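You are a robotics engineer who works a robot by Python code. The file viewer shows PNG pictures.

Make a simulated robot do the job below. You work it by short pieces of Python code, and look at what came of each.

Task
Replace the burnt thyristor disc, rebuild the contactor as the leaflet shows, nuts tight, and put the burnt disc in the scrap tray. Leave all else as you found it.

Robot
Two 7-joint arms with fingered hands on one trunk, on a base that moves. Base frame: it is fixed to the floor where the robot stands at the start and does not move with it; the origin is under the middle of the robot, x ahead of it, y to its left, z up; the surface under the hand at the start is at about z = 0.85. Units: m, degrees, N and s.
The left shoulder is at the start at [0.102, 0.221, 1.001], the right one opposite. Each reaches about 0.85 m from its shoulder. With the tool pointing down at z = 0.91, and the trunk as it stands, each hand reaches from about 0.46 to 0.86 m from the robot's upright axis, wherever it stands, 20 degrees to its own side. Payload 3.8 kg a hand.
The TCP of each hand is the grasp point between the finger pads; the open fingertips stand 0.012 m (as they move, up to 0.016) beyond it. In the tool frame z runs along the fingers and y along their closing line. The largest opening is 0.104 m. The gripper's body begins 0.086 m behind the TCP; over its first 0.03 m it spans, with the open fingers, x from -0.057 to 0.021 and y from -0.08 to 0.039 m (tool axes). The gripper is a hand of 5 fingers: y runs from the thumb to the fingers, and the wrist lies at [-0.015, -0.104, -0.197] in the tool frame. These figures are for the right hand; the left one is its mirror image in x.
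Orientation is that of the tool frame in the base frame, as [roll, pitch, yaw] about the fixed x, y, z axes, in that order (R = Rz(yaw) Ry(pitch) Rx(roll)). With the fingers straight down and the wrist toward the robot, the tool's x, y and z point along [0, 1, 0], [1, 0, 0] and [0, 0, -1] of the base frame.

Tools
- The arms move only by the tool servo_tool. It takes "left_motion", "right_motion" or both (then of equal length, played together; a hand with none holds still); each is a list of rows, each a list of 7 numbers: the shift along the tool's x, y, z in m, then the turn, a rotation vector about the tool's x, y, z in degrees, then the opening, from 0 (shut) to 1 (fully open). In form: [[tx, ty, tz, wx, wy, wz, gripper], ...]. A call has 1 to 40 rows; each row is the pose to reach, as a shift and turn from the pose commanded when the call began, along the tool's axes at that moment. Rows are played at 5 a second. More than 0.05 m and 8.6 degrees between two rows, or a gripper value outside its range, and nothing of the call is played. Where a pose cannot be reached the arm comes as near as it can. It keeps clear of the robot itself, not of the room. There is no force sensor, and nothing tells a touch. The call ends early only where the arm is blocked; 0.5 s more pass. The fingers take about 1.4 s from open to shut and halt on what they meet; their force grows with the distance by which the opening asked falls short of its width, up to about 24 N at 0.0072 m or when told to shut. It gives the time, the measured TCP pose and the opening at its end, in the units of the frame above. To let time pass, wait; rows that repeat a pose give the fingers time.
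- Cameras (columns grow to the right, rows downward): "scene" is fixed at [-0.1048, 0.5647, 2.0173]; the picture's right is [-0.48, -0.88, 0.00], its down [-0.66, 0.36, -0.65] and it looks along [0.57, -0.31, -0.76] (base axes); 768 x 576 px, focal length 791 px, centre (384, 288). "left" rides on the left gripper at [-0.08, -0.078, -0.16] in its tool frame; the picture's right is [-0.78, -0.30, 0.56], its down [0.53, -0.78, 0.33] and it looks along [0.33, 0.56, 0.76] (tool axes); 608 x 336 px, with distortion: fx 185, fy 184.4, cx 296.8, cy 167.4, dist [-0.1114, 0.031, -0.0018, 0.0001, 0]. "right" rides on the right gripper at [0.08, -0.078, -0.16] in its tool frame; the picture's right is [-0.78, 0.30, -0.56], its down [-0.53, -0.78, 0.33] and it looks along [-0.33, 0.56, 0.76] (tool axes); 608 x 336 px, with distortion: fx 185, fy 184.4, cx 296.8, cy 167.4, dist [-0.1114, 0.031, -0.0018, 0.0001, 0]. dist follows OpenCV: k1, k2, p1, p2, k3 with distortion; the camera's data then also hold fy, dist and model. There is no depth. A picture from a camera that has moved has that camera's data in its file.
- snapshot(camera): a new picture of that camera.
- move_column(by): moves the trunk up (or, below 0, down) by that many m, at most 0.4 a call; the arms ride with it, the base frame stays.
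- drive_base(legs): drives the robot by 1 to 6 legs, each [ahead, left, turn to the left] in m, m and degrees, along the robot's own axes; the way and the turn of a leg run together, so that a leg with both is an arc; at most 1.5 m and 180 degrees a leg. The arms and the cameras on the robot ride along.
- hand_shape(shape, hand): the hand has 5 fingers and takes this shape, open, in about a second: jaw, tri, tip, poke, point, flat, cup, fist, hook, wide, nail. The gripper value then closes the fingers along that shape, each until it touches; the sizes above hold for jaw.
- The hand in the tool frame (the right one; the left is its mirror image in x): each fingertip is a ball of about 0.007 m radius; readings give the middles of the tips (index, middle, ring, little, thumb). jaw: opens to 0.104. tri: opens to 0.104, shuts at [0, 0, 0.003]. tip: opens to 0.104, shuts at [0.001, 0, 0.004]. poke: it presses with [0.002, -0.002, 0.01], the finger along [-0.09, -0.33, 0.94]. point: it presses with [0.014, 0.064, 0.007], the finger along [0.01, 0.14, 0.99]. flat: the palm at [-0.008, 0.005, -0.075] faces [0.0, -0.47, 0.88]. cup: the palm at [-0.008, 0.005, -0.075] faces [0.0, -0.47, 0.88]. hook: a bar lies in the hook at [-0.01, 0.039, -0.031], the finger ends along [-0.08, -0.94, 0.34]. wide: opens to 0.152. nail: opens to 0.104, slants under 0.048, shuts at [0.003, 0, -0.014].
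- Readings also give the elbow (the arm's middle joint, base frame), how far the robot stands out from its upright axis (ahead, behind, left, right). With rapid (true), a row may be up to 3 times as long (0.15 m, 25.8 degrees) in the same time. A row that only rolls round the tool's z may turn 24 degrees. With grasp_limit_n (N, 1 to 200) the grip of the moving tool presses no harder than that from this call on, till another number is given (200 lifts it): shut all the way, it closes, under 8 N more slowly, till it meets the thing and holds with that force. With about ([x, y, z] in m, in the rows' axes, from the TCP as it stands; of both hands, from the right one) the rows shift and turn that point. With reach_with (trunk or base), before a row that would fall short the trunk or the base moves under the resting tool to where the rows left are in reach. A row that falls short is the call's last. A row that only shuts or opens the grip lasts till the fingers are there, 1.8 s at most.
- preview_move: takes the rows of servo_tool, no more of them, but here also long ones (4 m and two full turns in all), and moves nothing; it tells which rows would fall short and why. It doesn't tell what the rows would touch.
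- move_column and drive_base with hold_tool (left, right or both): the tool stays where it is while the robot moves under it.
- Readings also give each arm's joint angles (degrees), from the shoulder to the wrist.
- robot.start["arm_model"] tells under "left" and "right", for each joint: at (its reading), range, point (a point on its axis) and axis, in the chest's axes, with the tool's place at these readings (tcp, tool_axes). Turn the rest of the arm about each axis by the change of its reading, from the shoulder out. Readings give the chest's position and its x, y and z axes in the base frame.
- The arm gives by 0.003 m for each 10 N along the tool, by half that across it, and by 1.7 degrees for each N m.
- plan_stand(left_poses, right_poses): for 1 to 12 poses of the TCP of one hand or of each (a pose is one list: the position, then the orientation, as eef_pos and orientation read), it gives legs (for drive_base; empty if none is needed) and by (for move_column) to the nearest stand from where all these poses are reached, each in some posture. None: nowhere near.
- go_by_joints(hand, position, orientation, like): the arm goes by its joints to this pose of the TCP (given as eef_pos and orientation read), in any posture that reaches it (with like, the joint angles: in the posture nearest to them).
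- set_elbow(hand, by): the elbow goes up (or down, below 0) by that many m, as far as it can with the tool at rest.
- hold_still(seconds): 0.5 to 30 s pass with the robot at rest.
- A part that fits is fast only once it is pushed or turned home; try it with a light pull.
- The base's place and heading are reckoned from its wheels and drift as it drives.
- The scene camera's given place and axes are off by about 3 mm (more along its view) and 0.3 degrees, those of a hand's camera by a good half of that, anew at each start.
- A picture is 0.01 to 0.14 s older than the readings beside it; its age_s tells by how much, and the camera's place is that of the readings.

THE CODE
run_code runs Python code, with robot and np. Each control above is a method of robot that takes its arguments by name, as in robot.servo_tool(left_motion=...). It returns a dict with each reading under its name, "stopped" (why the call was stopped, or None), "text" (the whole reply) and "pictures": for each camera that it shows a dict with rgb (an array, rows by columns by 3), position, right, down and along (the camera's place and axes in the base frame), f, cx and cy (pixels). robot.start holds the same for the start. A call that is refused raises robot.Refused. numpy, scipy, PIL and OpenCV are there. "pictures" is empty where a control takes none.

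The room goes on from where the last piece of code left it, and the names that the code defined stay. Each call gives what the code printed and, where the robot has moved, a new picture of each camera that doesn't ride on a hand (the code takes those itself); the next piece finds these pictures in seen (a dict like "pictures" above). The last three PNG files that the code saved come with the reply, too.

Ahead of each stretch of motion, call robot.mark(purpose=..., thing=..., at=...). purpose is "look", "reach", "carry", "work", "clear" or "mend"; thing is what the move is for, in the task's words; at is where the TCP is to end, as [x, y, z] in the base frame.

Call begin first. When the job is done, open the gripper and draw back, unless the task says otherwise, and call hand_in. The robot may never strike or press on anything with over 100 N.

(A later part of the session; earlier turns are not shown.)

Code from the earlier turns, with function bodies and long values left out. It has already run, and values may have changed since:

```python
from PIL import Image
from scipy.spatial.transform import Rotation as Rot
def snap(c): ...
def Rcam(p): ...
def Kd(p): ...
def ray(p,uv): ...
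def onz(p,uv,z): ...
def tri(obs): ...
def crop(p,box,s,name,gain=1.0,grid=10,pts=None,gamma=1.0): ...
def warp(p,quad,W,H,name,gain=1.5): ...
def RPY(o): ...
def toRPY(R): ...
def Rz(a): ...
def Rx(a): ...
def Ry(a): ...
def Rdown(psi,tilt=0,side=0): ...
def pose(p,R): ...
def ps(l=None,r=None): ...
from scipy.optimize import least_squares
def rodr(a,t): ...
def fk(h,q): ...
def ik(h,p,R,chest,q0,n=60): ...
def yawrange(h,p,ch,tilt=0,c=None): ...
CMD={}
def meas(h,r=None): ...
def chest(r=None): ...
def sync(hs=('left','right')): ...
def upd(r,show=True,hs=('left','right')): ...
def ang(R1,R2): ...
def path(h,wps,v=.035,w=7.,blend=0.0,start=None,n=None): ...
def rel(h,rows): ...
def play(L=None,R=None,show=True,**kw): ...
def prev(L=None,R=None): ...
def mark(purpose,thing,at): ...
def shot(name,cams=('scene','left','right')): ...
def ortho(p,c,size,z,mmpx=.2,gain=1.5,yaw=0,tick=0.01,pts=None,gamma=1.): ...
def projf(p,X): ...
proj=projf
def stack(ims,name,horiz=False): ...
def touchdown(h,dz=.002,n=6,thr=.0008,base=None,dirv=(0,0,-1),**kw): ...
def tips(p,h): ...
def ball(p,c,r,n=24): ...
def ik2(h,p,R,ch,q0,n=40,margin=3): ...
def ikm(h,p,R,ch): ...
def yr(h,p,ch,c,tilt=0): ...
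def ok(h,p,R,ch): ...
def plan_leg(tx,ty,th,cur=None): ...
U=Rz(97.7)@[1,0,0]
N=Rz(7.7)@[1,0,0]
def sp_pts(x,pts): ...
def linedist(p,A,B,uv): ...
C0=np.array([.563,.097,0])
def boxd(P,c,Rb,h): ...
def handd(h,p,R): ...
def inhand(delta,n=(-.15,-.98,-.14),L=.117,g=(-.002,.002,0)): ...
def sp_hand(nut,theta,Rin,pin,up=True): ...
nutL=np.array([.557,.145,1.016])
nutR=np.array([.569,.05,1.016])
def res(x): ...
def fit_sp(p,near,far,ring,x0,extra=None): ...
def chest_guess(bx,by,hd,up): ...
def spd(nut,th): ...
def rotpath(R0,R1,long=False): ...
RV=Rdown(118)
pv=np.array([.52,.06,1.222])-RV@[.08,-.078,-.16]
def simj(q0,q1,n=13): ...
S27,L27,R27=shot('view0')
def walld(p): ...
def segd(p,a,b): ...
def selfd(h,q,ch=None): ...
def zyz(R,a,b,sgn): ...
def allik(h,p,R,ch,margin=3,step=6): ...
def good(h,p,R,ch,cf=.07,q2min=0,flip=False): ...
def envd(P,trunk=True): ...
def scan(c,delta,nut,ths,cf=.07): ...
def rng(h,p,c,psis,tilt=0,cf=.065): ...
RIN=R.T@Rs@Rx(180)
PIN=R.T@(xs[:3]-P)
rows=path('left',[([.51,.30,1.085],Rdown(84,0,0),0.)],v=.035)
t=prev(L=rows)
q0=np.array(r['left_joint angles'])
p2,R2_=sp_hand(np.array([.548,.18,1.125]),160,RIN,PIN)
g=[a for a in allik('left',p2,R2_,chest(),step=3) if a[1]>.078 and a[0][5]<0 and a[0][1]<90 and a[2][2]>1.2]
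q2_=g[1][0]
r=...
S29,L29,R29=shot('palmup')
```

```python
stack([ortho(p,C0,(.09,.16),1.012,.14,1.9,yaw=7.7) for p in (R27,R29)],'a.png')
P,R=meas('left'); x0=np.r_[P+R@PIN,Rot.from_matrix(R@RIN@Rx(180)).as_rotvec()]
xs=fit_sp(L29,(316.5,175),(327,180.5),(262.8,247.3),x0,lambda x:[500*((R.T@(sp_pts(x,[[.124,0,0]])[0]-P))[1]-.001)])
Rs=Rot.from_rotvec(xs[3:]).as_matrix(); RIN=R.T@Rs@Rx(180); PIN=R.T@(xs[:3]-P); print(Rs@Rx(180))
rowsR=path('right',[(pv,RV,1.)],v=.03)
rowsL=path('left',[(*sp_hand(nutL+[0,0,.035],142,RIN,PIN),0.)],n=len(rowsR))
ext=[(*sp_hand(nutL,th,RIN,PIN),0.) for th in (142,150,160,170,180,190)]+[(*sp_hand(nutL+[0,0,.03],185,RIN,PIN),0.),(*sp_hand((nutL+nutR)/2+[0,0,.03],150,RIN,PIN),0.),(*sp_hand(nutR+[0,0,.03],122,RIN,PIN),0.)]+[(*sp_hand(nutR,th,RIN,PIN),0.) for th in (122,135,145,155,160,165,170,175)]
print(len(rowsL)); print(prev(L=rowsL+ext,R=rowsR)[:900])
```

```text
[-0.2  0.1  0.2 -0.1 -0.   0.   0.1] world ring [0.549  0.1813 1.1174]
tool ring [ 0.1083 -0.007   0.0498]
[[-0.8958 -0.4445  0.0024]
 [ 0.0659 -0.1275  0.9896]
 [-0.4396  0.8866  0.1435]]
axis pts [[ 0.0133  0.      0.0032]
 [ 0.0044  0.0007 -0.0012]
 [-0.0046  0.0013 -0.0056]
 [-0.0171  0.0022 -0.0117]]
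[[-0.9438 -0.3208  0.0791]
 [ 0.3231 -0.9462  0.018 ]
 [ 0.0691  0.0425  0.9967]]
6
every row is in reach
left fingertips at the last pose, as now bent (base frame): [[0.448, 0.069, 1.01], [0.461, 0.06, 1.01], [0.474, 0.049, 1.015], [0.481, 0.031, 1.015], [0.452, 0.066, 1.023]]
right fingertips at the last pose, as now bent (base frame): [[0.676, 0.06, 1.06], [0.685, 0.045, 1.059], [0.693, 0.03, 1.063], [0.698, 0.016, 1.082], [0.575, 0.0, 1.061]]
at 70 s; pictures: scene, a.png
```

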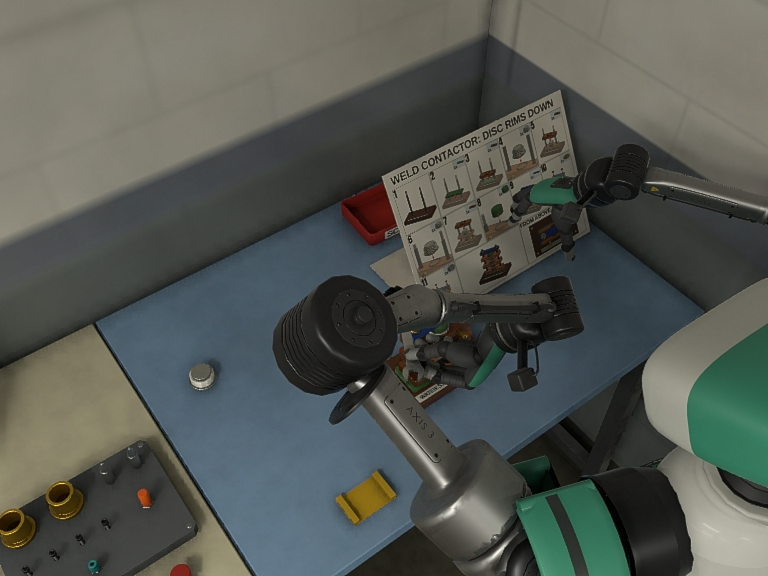

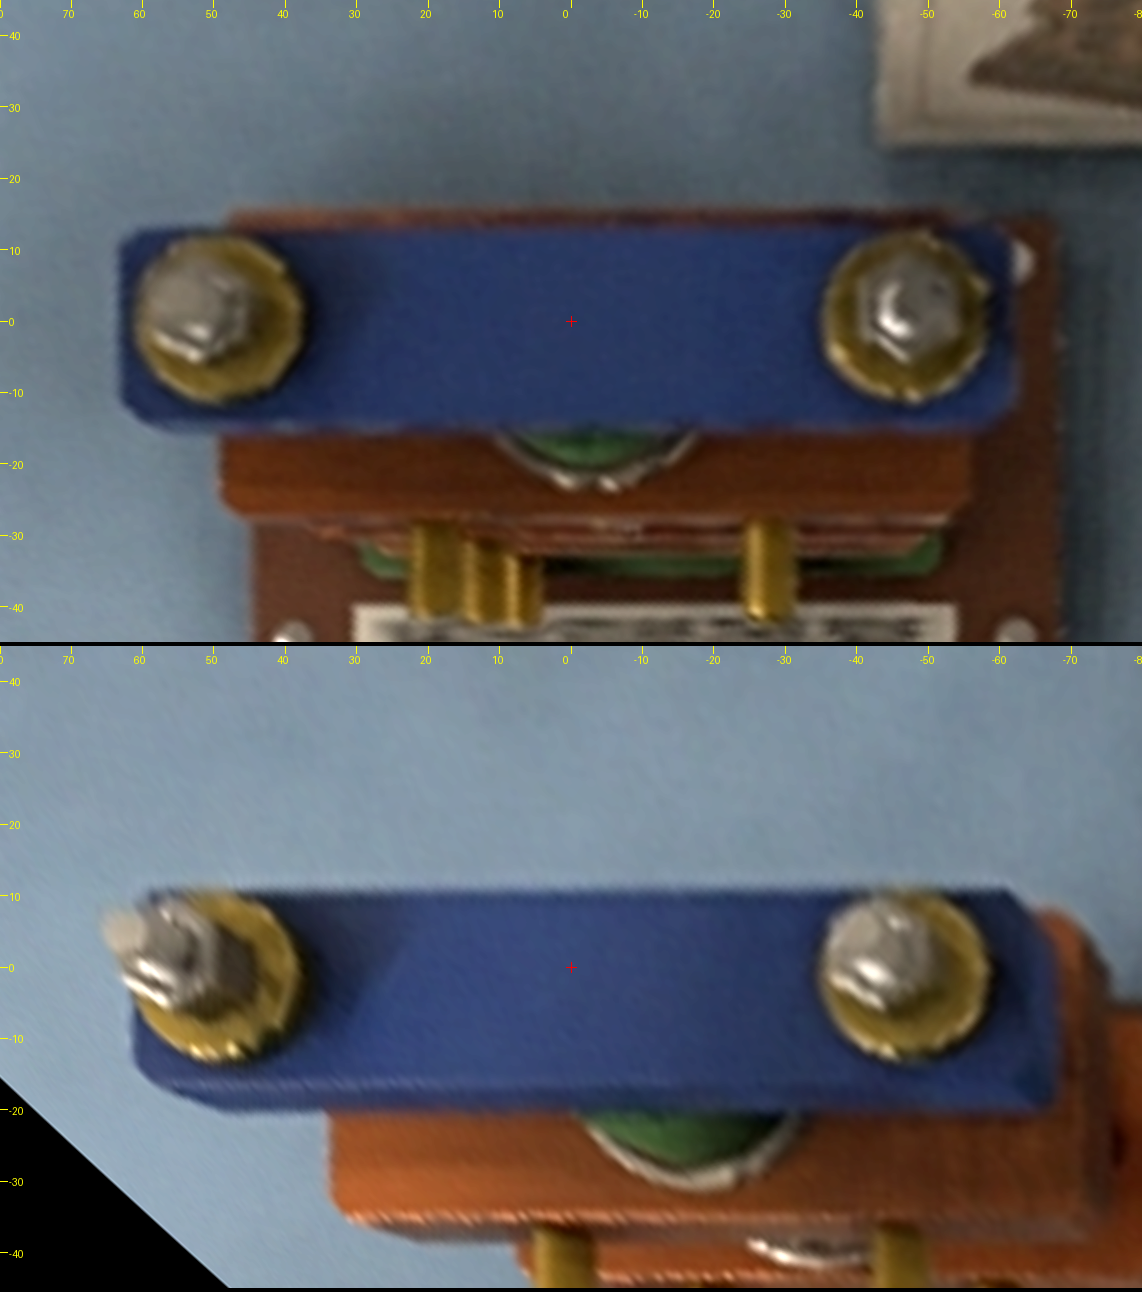

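```python
stack([crop(R29,(45,25,105,70),12,None,2.0),crop(R29,(140,98,185,138),12,None,2.0)],'a.png',True)
stack([crop(R27,(142,135,177,167),18,None,2.0),crop(R27,(203,205,238,237),18,None,2.0)],'b.png',True)
```

```text
at 70 s; pictures: a.png, b.png
```

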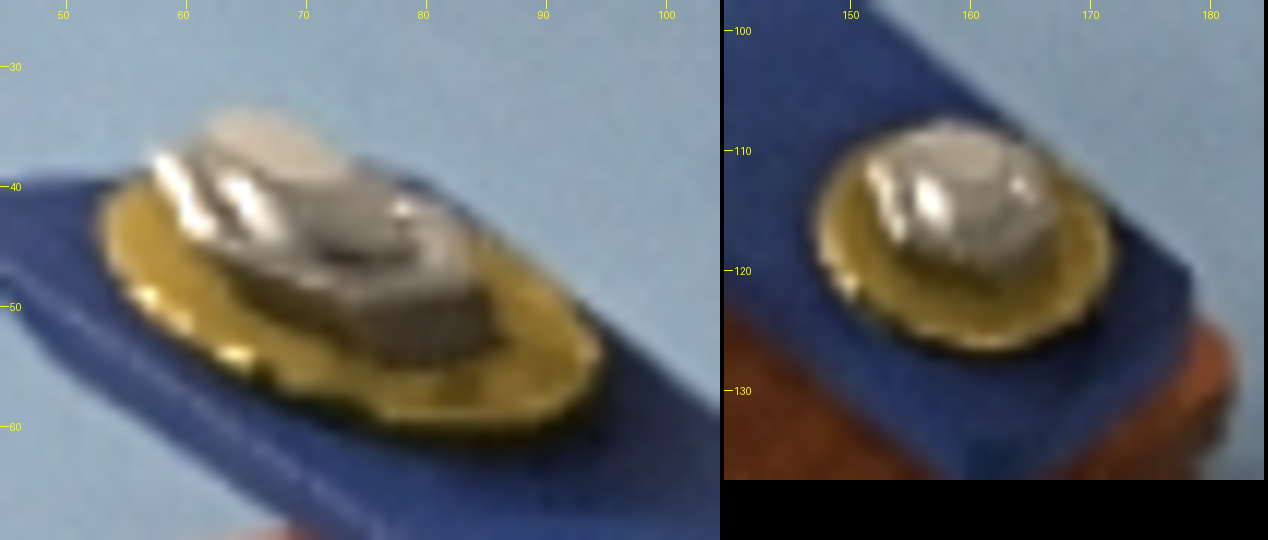

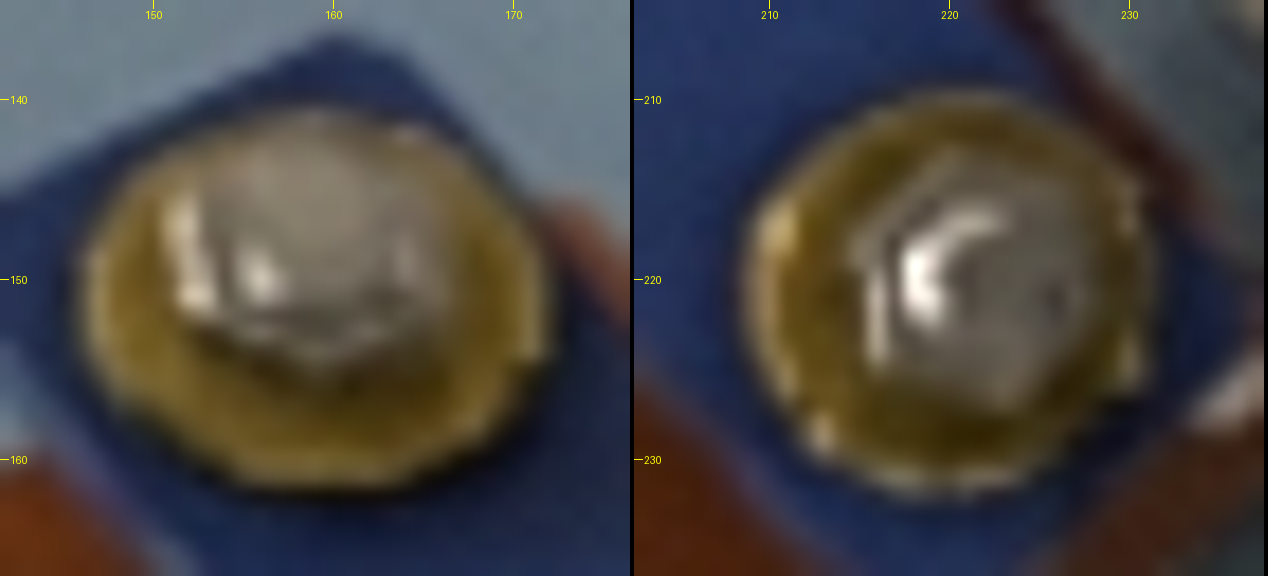

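```python
nutL=C0+.049*U-.0008*N+[0,0,1.0165]; nutR=C0-.047*U-.0008*N+[0,0,1.0165]; print(nutL,nutR)
tl=sp_hand(nutL+[0,0,.028],150,RIN,PIN)
mark('carry','spanner',tl[0])
rowsL=path('left',[(*tl,0.)],v=.014)
rowsR=path('right',[(pv,RV,1.)],n=len(rowsL))
r=play(L=rowsL,R=rowsR)
S30,L30,R30=shot('hoverL')
crop(R30,(40,70,260,260),6,'a.png',1.8)
crop(L30,(200,150,360,290),7,'c.png',1.5)
```

```text
[0.5556 0.1455 1.0165] [0.5685 0.0503 1.0165]
left t=72.0 p=[0.4529 0.2082 1.0459] o=[-98.2   0.1 -56.6] w=0.0002 q=[126, 27, -134, 134, 68, -88, -31] | err mm [-0.9  0.4  0.9] deg [-0.  -0.1 -0.2]
right t=72.0 p=[0.6262 0.0243 1.0625] o=[-179.8    0.2  117.9] w=0.1039 q=[93, 12, -88, 67, -102, 56, -162] | err mm [-0.2 -1.7  0.5] deg [-0.3  0.1 -0.1]
at 72 s; pictures: scene, a.png, c.png
```

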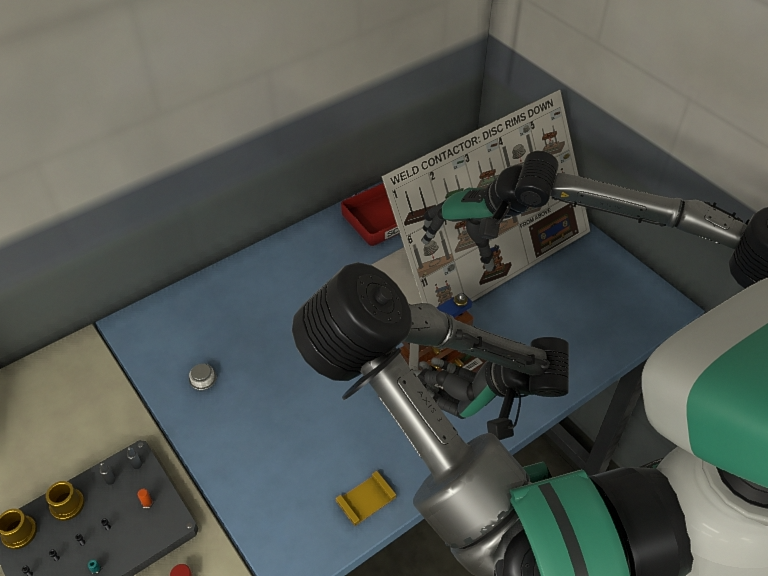

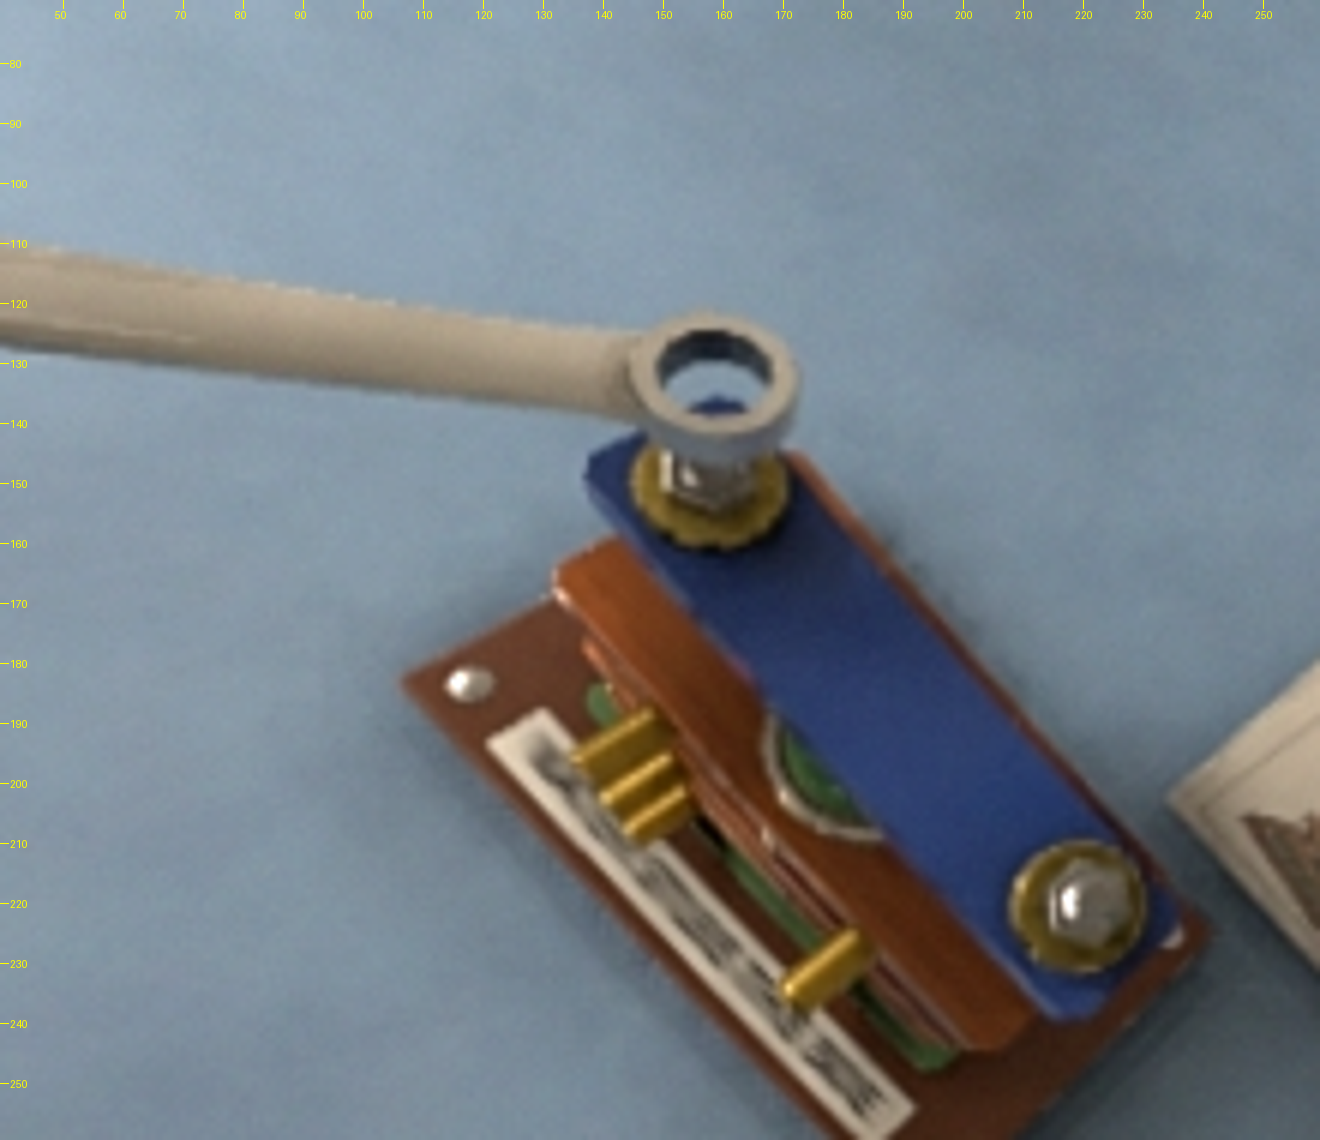

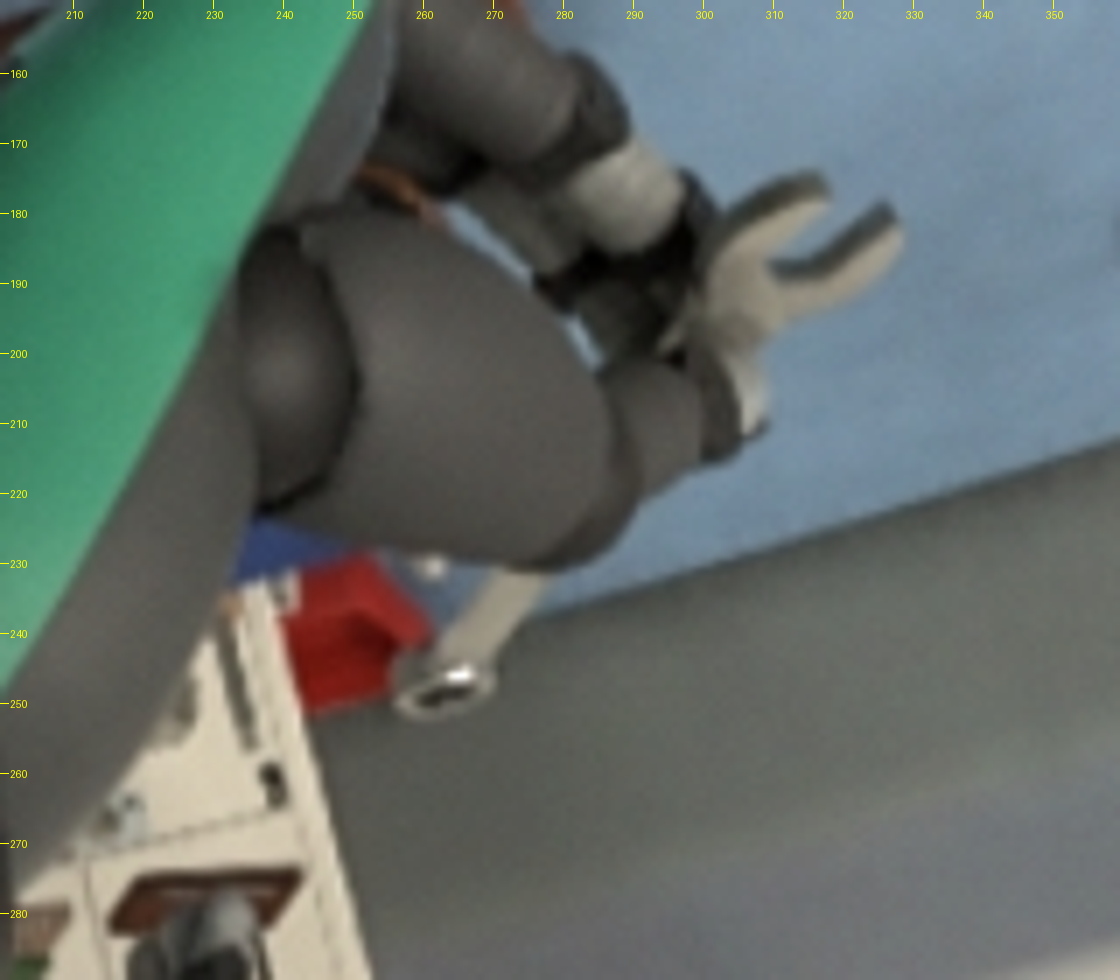

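```python
def circ(c,r,Rm=np.eye(3),n=36,a0=0):
    t=np.radians(a0)+np.linspace(0,2*np.pi,n,endpoint=False); return np.array(c)+(r*np.stack([np.cos(t),np.sin(t),0*t],1))@Rm.T
X,e=tri([(R30,(158.5,130.7)),(L30,(263,248.6))]); print('ring top',X,e)
wl=onz(R30,(157.9,150.0),1.012); wr=onz(R30,(219.3,220.4),1.012); print(wl,wr,np.linalg.norm(wl-wr))
stack([crop(R30,(135,115,180,168),16,None,1.8,pts=proj(R30,np.vstack([circ(X,.0102),circ(X,.0072),circ(wl,.0118)]))),crop(L30,(245,222,280,260),16,None,1.8,pts=proj(L30,np.vstack([circ(X,.0102),circ(wl+[0,0,.0145],.003,n=12)])))],'a.png',True)
ortho(R30,X,(.03,.03),X[2],.04,1.8,yaw=-30,tick=.005).save('b.png')
```

```text
ring top [0.5572 0.145  1.046 ] [array([0.16, 1.61]), array([0.89, 0.37])]
[0.5546 0.1436 1.012 ] [0.5676 0.0482 1.012 ] 0.09632163541213322
at 72 s; pictures: a.png, b.png
```

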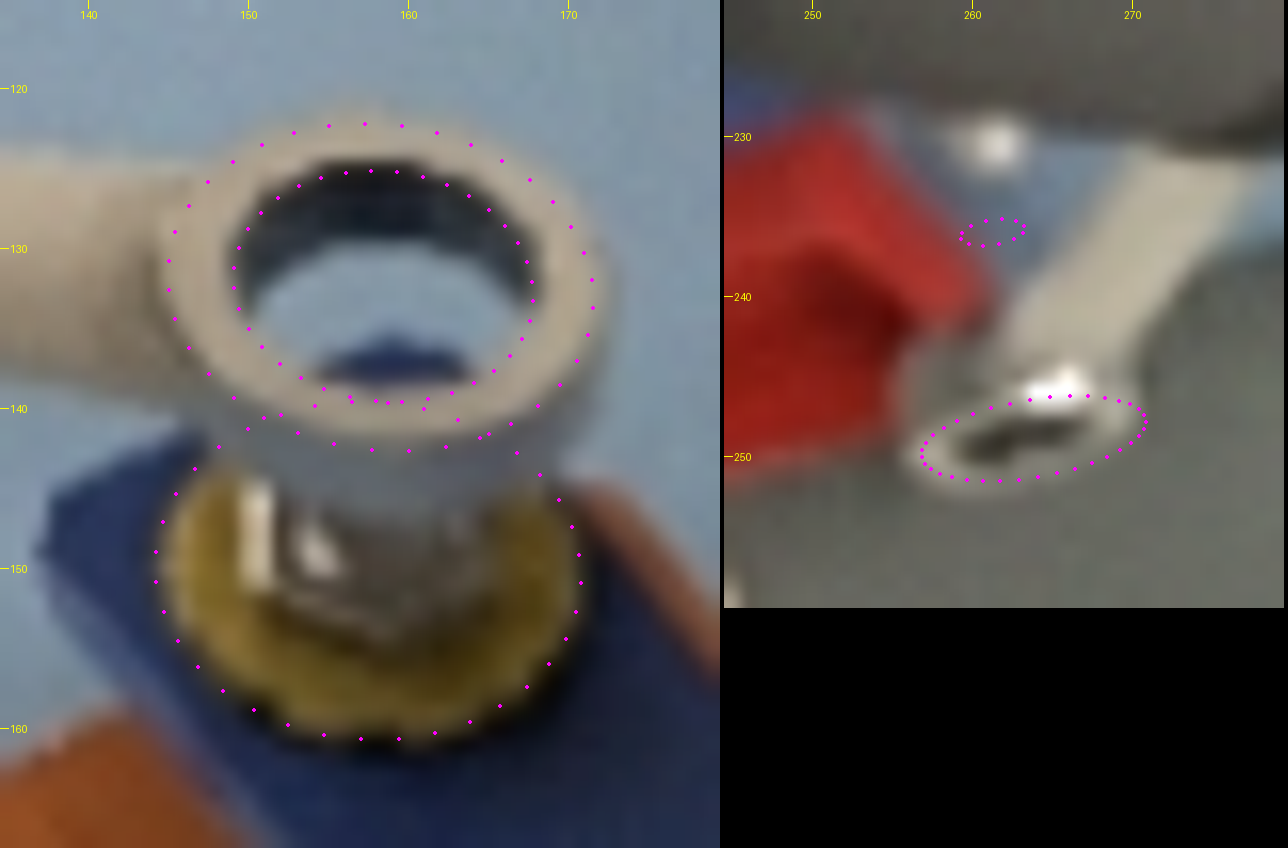

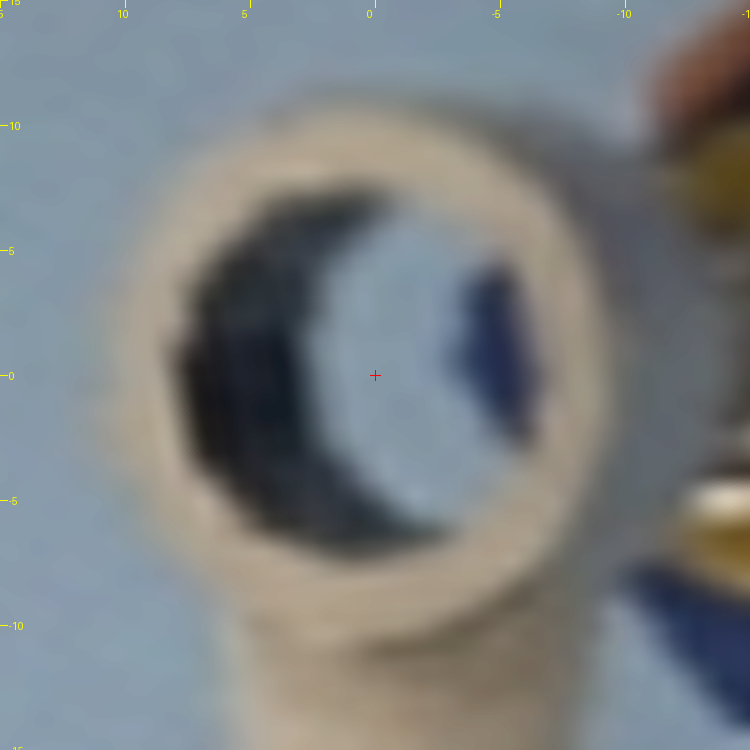

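```python
def relsolve(obs,A):
    """obs: (pic, anchor offset from A, anchor px, target px). returns target - A"""
    def res(d):
        o=[]
        for p,off,ua,ut in obs: o+=list((proj(p,A+d)[0]-proj(p,A+np.array(off))[0])-(np.array(ut)-np.array(ua)))
        return o
    f=least_squares(res,np.zeros(3)); return f.x*1e3,np.round(f.fun,2)
for v in (230.5,232): print(relsolve([(R30,(0,0,0),(157.9,150.0),(158.4,131.3)),(L30,(0,0,.0125),(261.5,v),(263.2,248.7))],wl))
print(L30['position'],R30['position'])
```

```text
(array([ 1.6322, -0.6153, 39.8262]), array([0.  , 0.02, 0.02, 0.01]))
(array([ 1.9216,  0.1051, 37.9336]), array([0.  , 0.27, 0.42, 0.17]))
[0.285  0.1917 1.1437] [0.5208 0.0583 1.2219]
at 72 s; pictures: none, as the robot has not moved
```

```python
ringc=nutL+[0,0,.028]+np.array([-1.8,.3,-22.4])/1e3; TH=141
tl=sp_hand(ringc,TH,RIN,PIN)
mark('work','left nut',tl[0])
r=play(L=path('left',[(*sp_hand(ringc+[0,0,.012],TH,RIN,PIN),0.,.006),(*tl,0.,.004)]))
def lookL(name):
    S,L,R_=shot(name)
    stack([crop(R_,(135,120,185,170),14,None,1.8),crop(L,(240,222,290,272),12,None,1.8)],'a.png',True)
    return S,L,R_
S31,L31,R31=lookL('ringL1')
ortho(R31,wl,(.04,.04),1.0286,.05,1.8,yaw=-39,tick=.005,pts=circ(wl,.0072)).save('b.png')
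```

```text
left t=74.1 p=[0.4618 0.2239 1.0231] o=[-98.5   0.2 -65. ] w=0.0002 q=[115, 42, -131, 138, 49, -92, -42] | err mm [-1.2  0.6  0.5] deg [-0.   0.3  0.4]
at 74 s; pictures: scene, a.png, b.png
```

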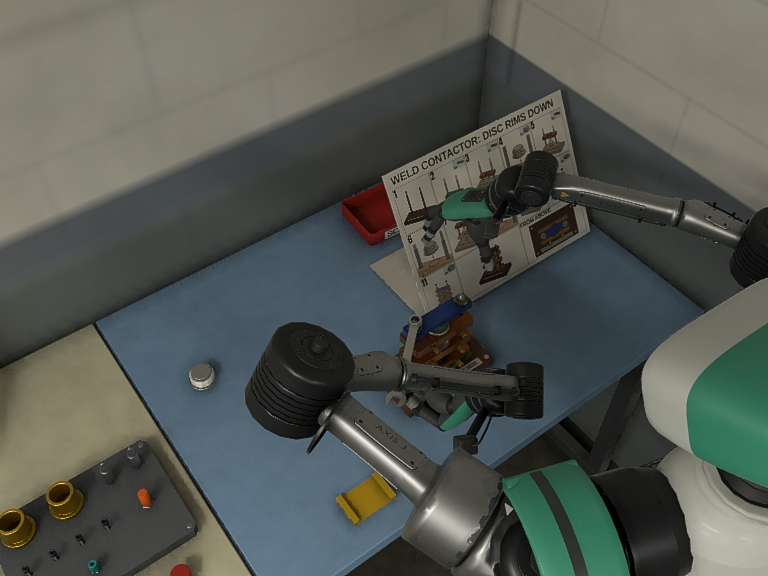

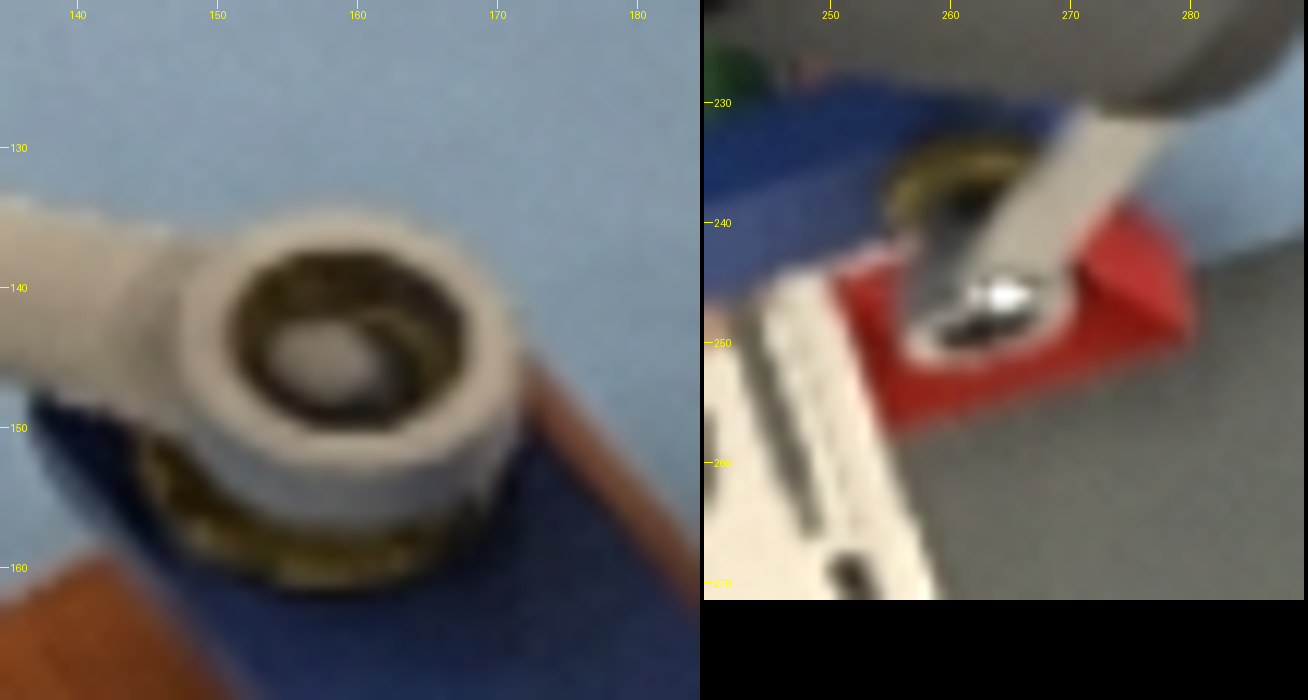

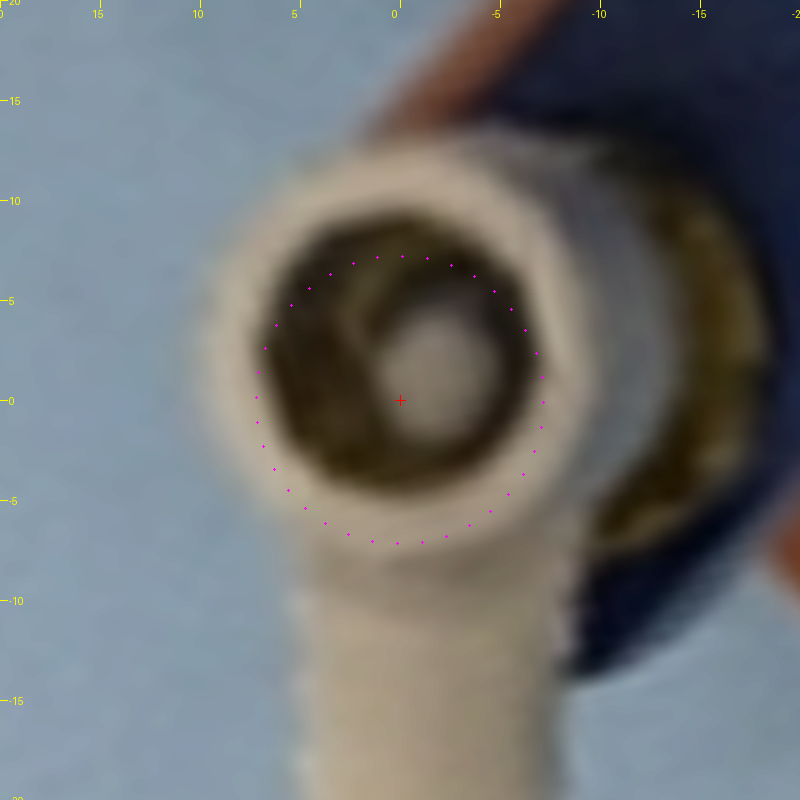

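```python
def withpose(p,ref):
    q=dict(p); 
    for k in ('position','right','down','along'): q[k]=ref[k]
    return q
R31f=withpose(R31,R30)
print(relsolve([(R31f,(0,0,.0125),(157.3,145.0),(159.5,143.8)),(L31,(0,0,0),(262.0,237.6),(263.2,248.6))],wl))
print(proj(R31f,[wl,wl+[0,0,.0125]]))
stack([crop(R30,(203,205,238,237),14,None,2.0),crop(R31,(203,205,238,237),14,None,2.0)],'b.png',True)
```

```text
(array([ 1.7695, -0.847 , 15.751 ]), array([ 0.01, -0.17, -0.24, -0.09]))
[[157.9    150.    ]
 [157.3675 144.8498]]
at 74 s; pictures: b.png
```

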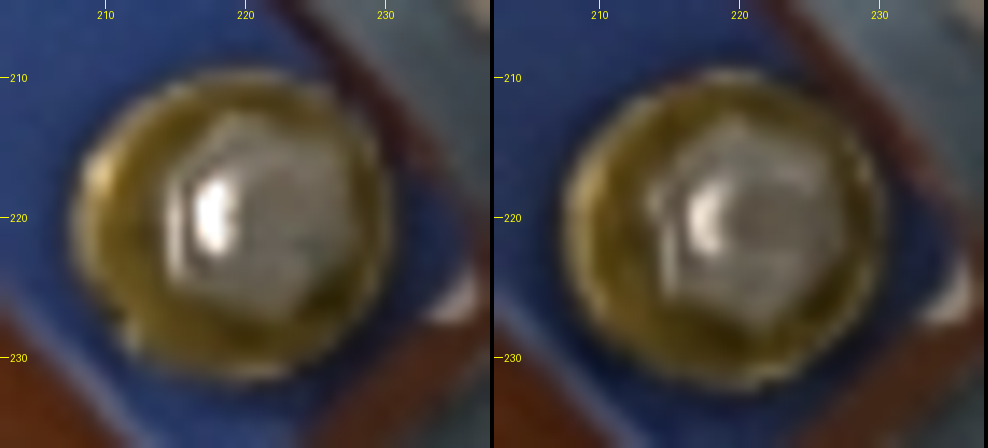

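```python
ringc=ringc+np.array([-1.8,.85,0])/1e3
rows=[(*sp_hand(ringc+[0,0,dz],TH,RIN,PIN),0.) for dz in (0,0,-.002,-.004,-.006,-.008)]
mark('work','left nut',rows[-1][0])
r=play(L=rows); ringc=ringc+[0,0,-.008]
S32,L32,R32=lookL('ringL2')
```

```text
left t=75.7 p=[0.4614 0.224  1.0164] o=[-98.5   0.1 -65.1] w=0.0002 q=[114, 41, -132, 138, 48, -92, -42] | err mm [ 0.2 -0.1  1.8] deg [-0.1  0.2  0.3]
at 76 s; pictures: scene, a.png
```

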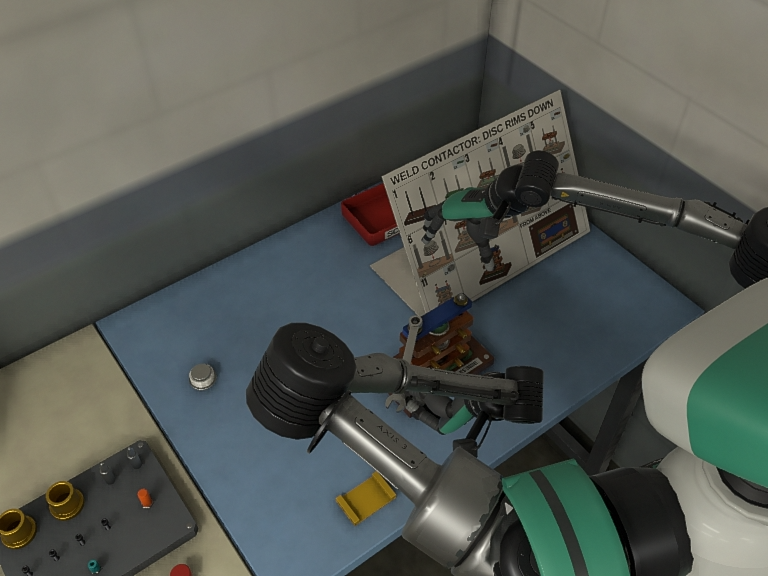

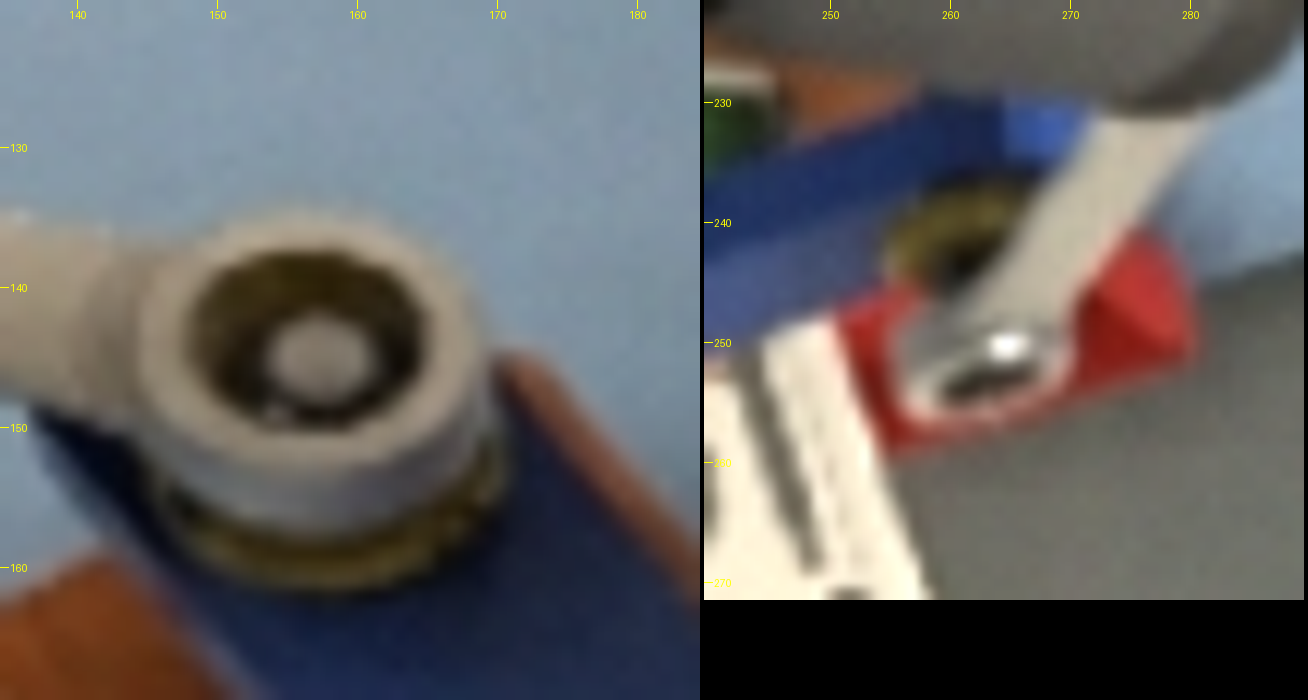

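```python
from scipy.ndimage import map_coordinates
from scipy.optimize import minimize
def samp(img,uv): return map_coordinates(img,[uv[:,1],uv[:,0]],order=3,prefilter=False,mode='nearest')
from scipy.ndimage import spline_filter
def fit_ring(p,c0,z,rin=6.4e-3,rout=8.2e-3):
    g=spline_filter(p['rgb'].astype(float).mean(2),3)
    def cost(x):
        c=[c0[0]+x[0]/1e3,c0[1]+x[1]/1e3,z]; a=samp(g,proj(p,circ(c,rout,n=48))); b=samp(g,proj(p,circ(c,rin,n=48)))
        return -np.mean(np.sqrt(np.maximum(a-b+10,0)))
    best=min(((cost((a,b)),a,b) for a in np.arange(-5,5.1,.5) for b in np.arange(-5,5.1,.5)))
    f=minimize(cost,best[1:],method='Nelder-Mead',options=dict(xatol=.02,fatol=1e-4,initial_simplex=np.array(best[1:])+np.array([[0,0],[.3,0],[0,.3]])))
    return f.x,proj(p,[c0[0]+f.x[0]/1e3,c0[1]+f.x[1]/1e3,z])[0]
print(fit_ring(R31f,wl,1.0275),fit_ring(withpose(R32,R30),wl,1.0275),'seated px',proj(R30,wl+[0,0,.009]))
ringc=ringc+Rz(TH)@[-.0003,0,0]
def stir(c,th0,th1,amp=.0007,n=8):
    return [(*sp_hand(c+(amp if k<n else 0)*np.array([np.cos(2*np.pi*k/6),np.sin(2*np.pi*k/6),0]),th0+(th1-th0)*k/n,RIN,PIN),0.) for k in range(1,n+1)]
for i in range(4):
    r=play(L=stir(ringc,TH,TH+4),show=False); TH+=4
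    Rq=withpose(snap('right'),R30); o,px=fit_ring(Rq,wl,1.0275); print(TH,o,px,(meas('left')[0]-CMD['left'][0])*1e3)
    if px[1]>145.0: break
S33,L33,R33=lookL('ringL3')
```

```text
(array([ 1.6758, -0.9494]), array([159.5418, 143.7152])) (array([-0.558 , -0.0062]), array([156.6317, 143.745 ])) seated px [[157.5207 146.3484]]
145 [0.9394 1.8147] [157.2871 141.6054] [-0.1663 -1.1953  0.2047]
149 [-0.0951  1.2865] [156.4471 142.4486] [-1.7487  0.8749  0.9047]
153 [0.229  3.1833] [155.7936 140.6859] [-0.0218  0.8574 -1.1953]
157 [0.9669 3.2459] [156.5605 140.3601] [ 1.2939  0.2172 -1.6953]
at 84 s; pictures: scene, a.png
```

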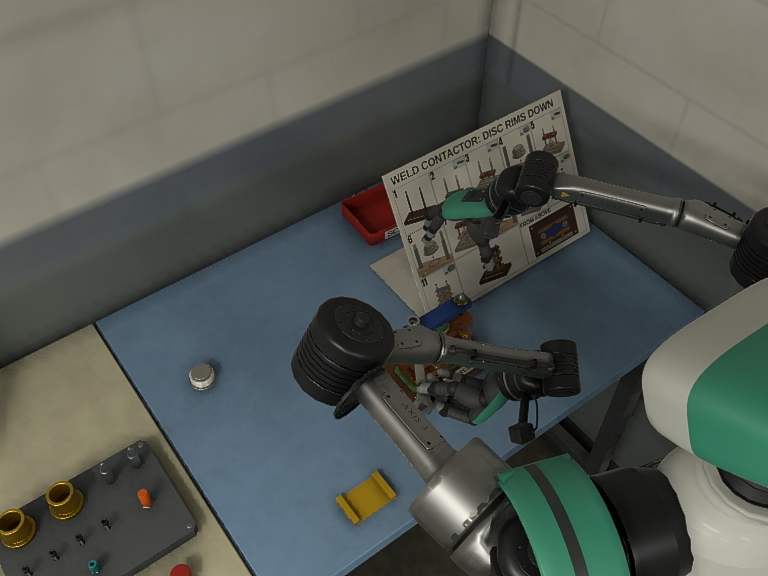

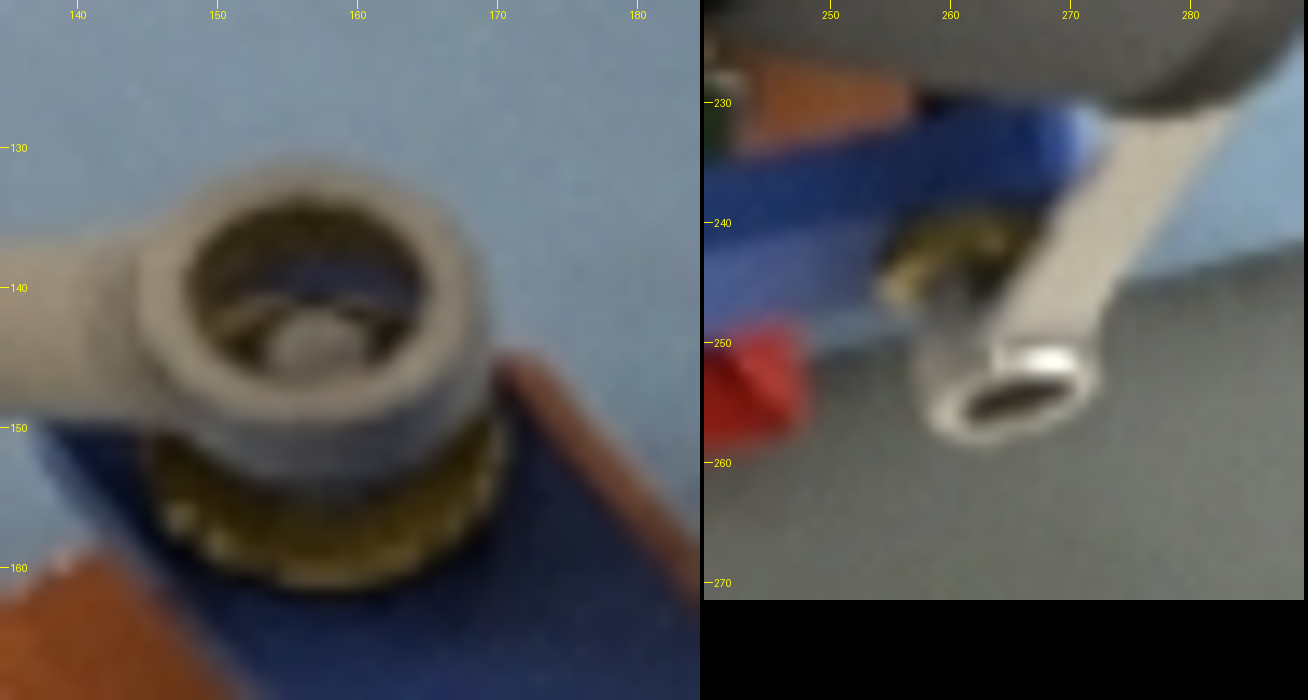

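```python
def edgeprof(p,c,z,r0,r1,sign=1,n=120,chan=None):
    a=p['rgb'].astype(float); g=spline_filter(a.mean(2) if chan is None else a@np.array(chan,float),3); rs=np.linspace(r0,r1,50); out=[]
    for t in np.linspace(0,2*np.pi,n,endpoint=False):
        v=samp(g,proj(p,np.array([c[0],c[1],z])+np.outer(rs,[np.cos(t),np.sin(t),0]))); d=np.gradient(v)*sign; w=np.maximum(d-.4*d.max(),0)**2
        out.append((w@rs)/w.sum() if w.sum()>0 else np.nan)
    return np.array(out)*1e3
def harm(rr,ks=(1,2,6,12)):
    t=np.linspace(0,2*np.pi,len(rr),endpoint=False); ok=np.isfinite(rr); A=np.c_[np.ones(len(t)),*[f(k*t) for k in ks for f in (np.cos,np.sin)]]
    c=np.linalg.lstsq(A[ok],rr[ok],rcond=None)[0]
    return round(c[0],2),{k:(round(float(np.hypot(c[1+2*i],c[2+2*i])),2),round(float(np.degrees(np.arctan2(c[2+2*i],c[1+2*i]))/k%(360/k)),1)) for i,k in enumerate(ks)}
for p,z,th in ((R30,1.051,150),(R31,1.0275,141),(R32,1.0275,141),(R33,1.0275,157)):
    p=withpose(p,R30); o,px=fit_ring(p,wl,z); c=wl+np.r_[o,0]/1e3
    print(th,o,harm(edgeprof(p,c,z,5.5e-3,9e-3),(1,2,6,12,18)))
print('nutR',harm(edgeprof(R30,wr,1.0175,5.5e-3,9e-3,-1,chan=(-.3,0,1))),harm(edgeprof(withpose(R31,R30),wr,1.0175,5.5e-3,9e-3,-1,chan=(-.3,0,1))))
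wl27=onz(R27,(159,151.3),1.012); print('nutL',harm(edgeprof(R27,wl27,1.016,5.5e-3,9.5e-3,-1,chan=(-.3,0,1))))
stack([ortho(R30,wl+[.0016,0,0],(.028,.028),1.051,.045,1.8,yaw=-30,tick=.005),ortho(withpose(R33,R30),wl+[.001,.003,0],(.028,.028),1.0275,.045,2.2,yaw=-23,tick=.005)],'a.png',True)
stack([ortho(R27,wl27,(.028,.028),1.0181,.045,2.2,yaw=0,tick=.005),ortho(withpose(R31,R30),wr,(.028,.028),1.0181,.045,2.2,yaw=0,tick=.005)],'b.png',True)
```

```text
150 [ 1.9095 -0.6427] (np.float64(7.21), {1: (0.03, 191.2), 2: (0.21, 165.4), 6: (0.03, 41.4), 12: (0.07, 25.7), 18: (0.01, 9.7)})
141 [ 1.6758 -0.9494] (np.float64(7.07), {1: (0.05, 199.9), 2: (0.09, 145.0), 6: (0.01, 46.6), 12: (0.03, 21.6), 18: (0.01, 10.8)})
141 [-0.558  -0.0062] (np.float64(7.01), {1: (0.03, 175.0), 2: (0.12, 178.6), 6: (0.03, 43.9), 12: (0.08, 18.5), 18: (0.02, 7.1)})
157 [0.9658 3.2483] (np.float64(7.1), {1: (0.04, 231.4), 2: (0.22, 15.3), 6: (0.07, 45.5), 12: (0.07, 7.0), 18: (0.01, 10.4)})
nutR (np.float64(7.06), {1: (0.46, 324.3), 2: (0.1, 78.9), 6: (0.38, 4.7), 12: (0.02, 12.0)}) (np.float64(7.09), {1: (0.39, 252.9), 2: (0.18, 92.1), 6: (0.36, 8.0), 12: (0.08, 5.5)})
nutL (np.float64(6.81), {1: (1.08, 59.5), 2: (0.2, 126.9), 6: (0.21, 12.7), 12: (0.01, 28.6)})
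at 84 s; pictures: a.png, b.png
```

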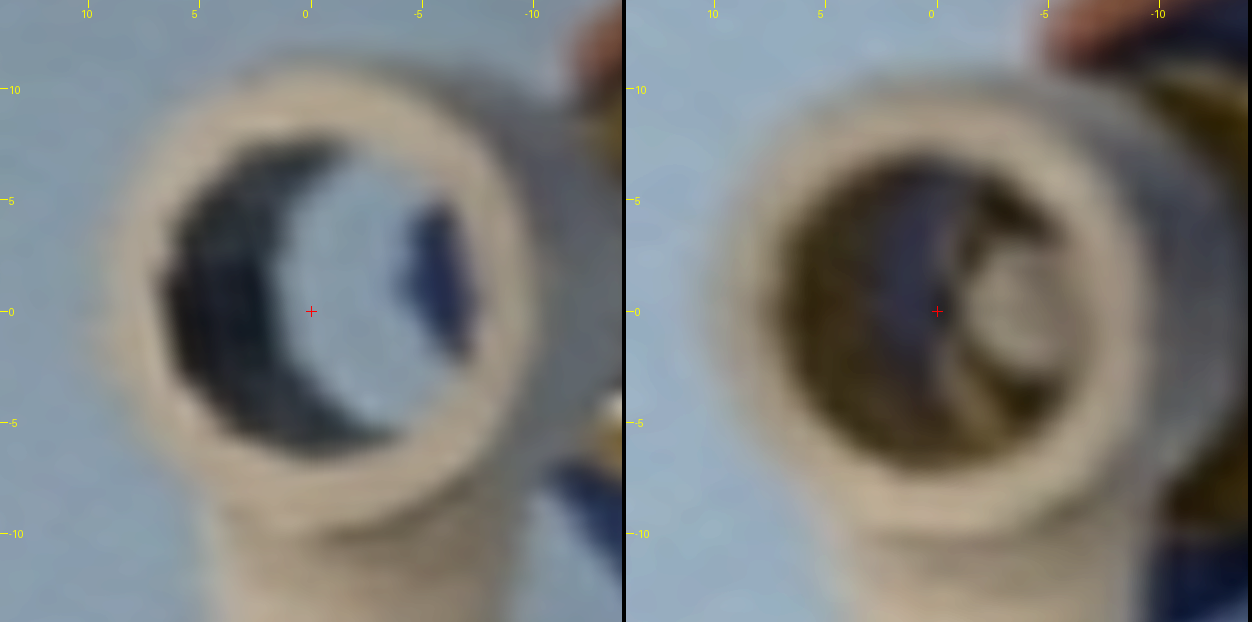

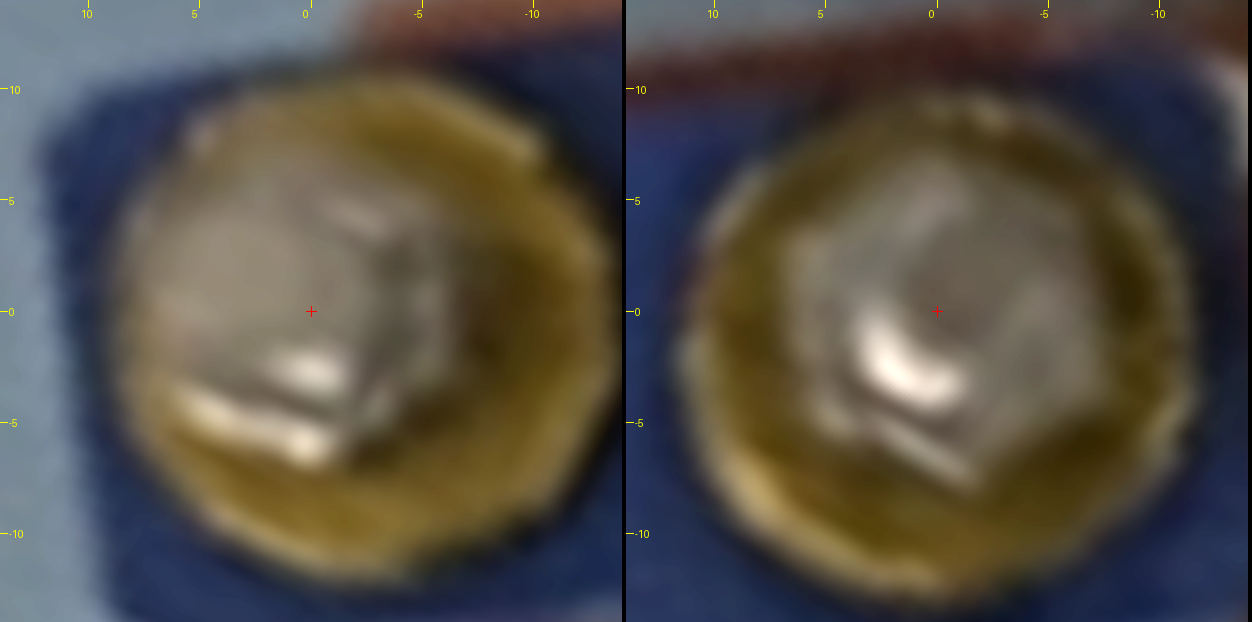

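```python
TH=159
ringc=ringc+np.array([-.0009,-.0030,.008])
rows=path('left',[(*sp_hand(ringc,TH,RIN,PIN),0.,.003)],w=1.5)
mark('work','left nut',rows[-1][0])
r=play(L=rows)
S34,L34,R34=lookL('ringL4'); R34=withpose(R34,R30)
o,px=fit_ring(R34,wl,1.0275); print(o,px,harm(edgeprof(R34,wl+np.r_[o,0]/1e3,1.0275,5.5e-3,9e-3),(2,12)))
```

```text
left t=84.9 p=[0.4399 0.187  1.0226] o=[-98.4   0.1 -47.6] w=0.0002 q=[106, 28, -120, 126, 65, -104, -28] | err mm [-1.1 -2.1  0. ] deg [-0.1  0.1 -0.2]
[ 0.114  -2.0054] [158.4243 145.2237] (np.float64(7.2), {2: (0.08, 66.7), 12: (0.07, 5.9)})
at 85 s; pictures: scene, a.png
```

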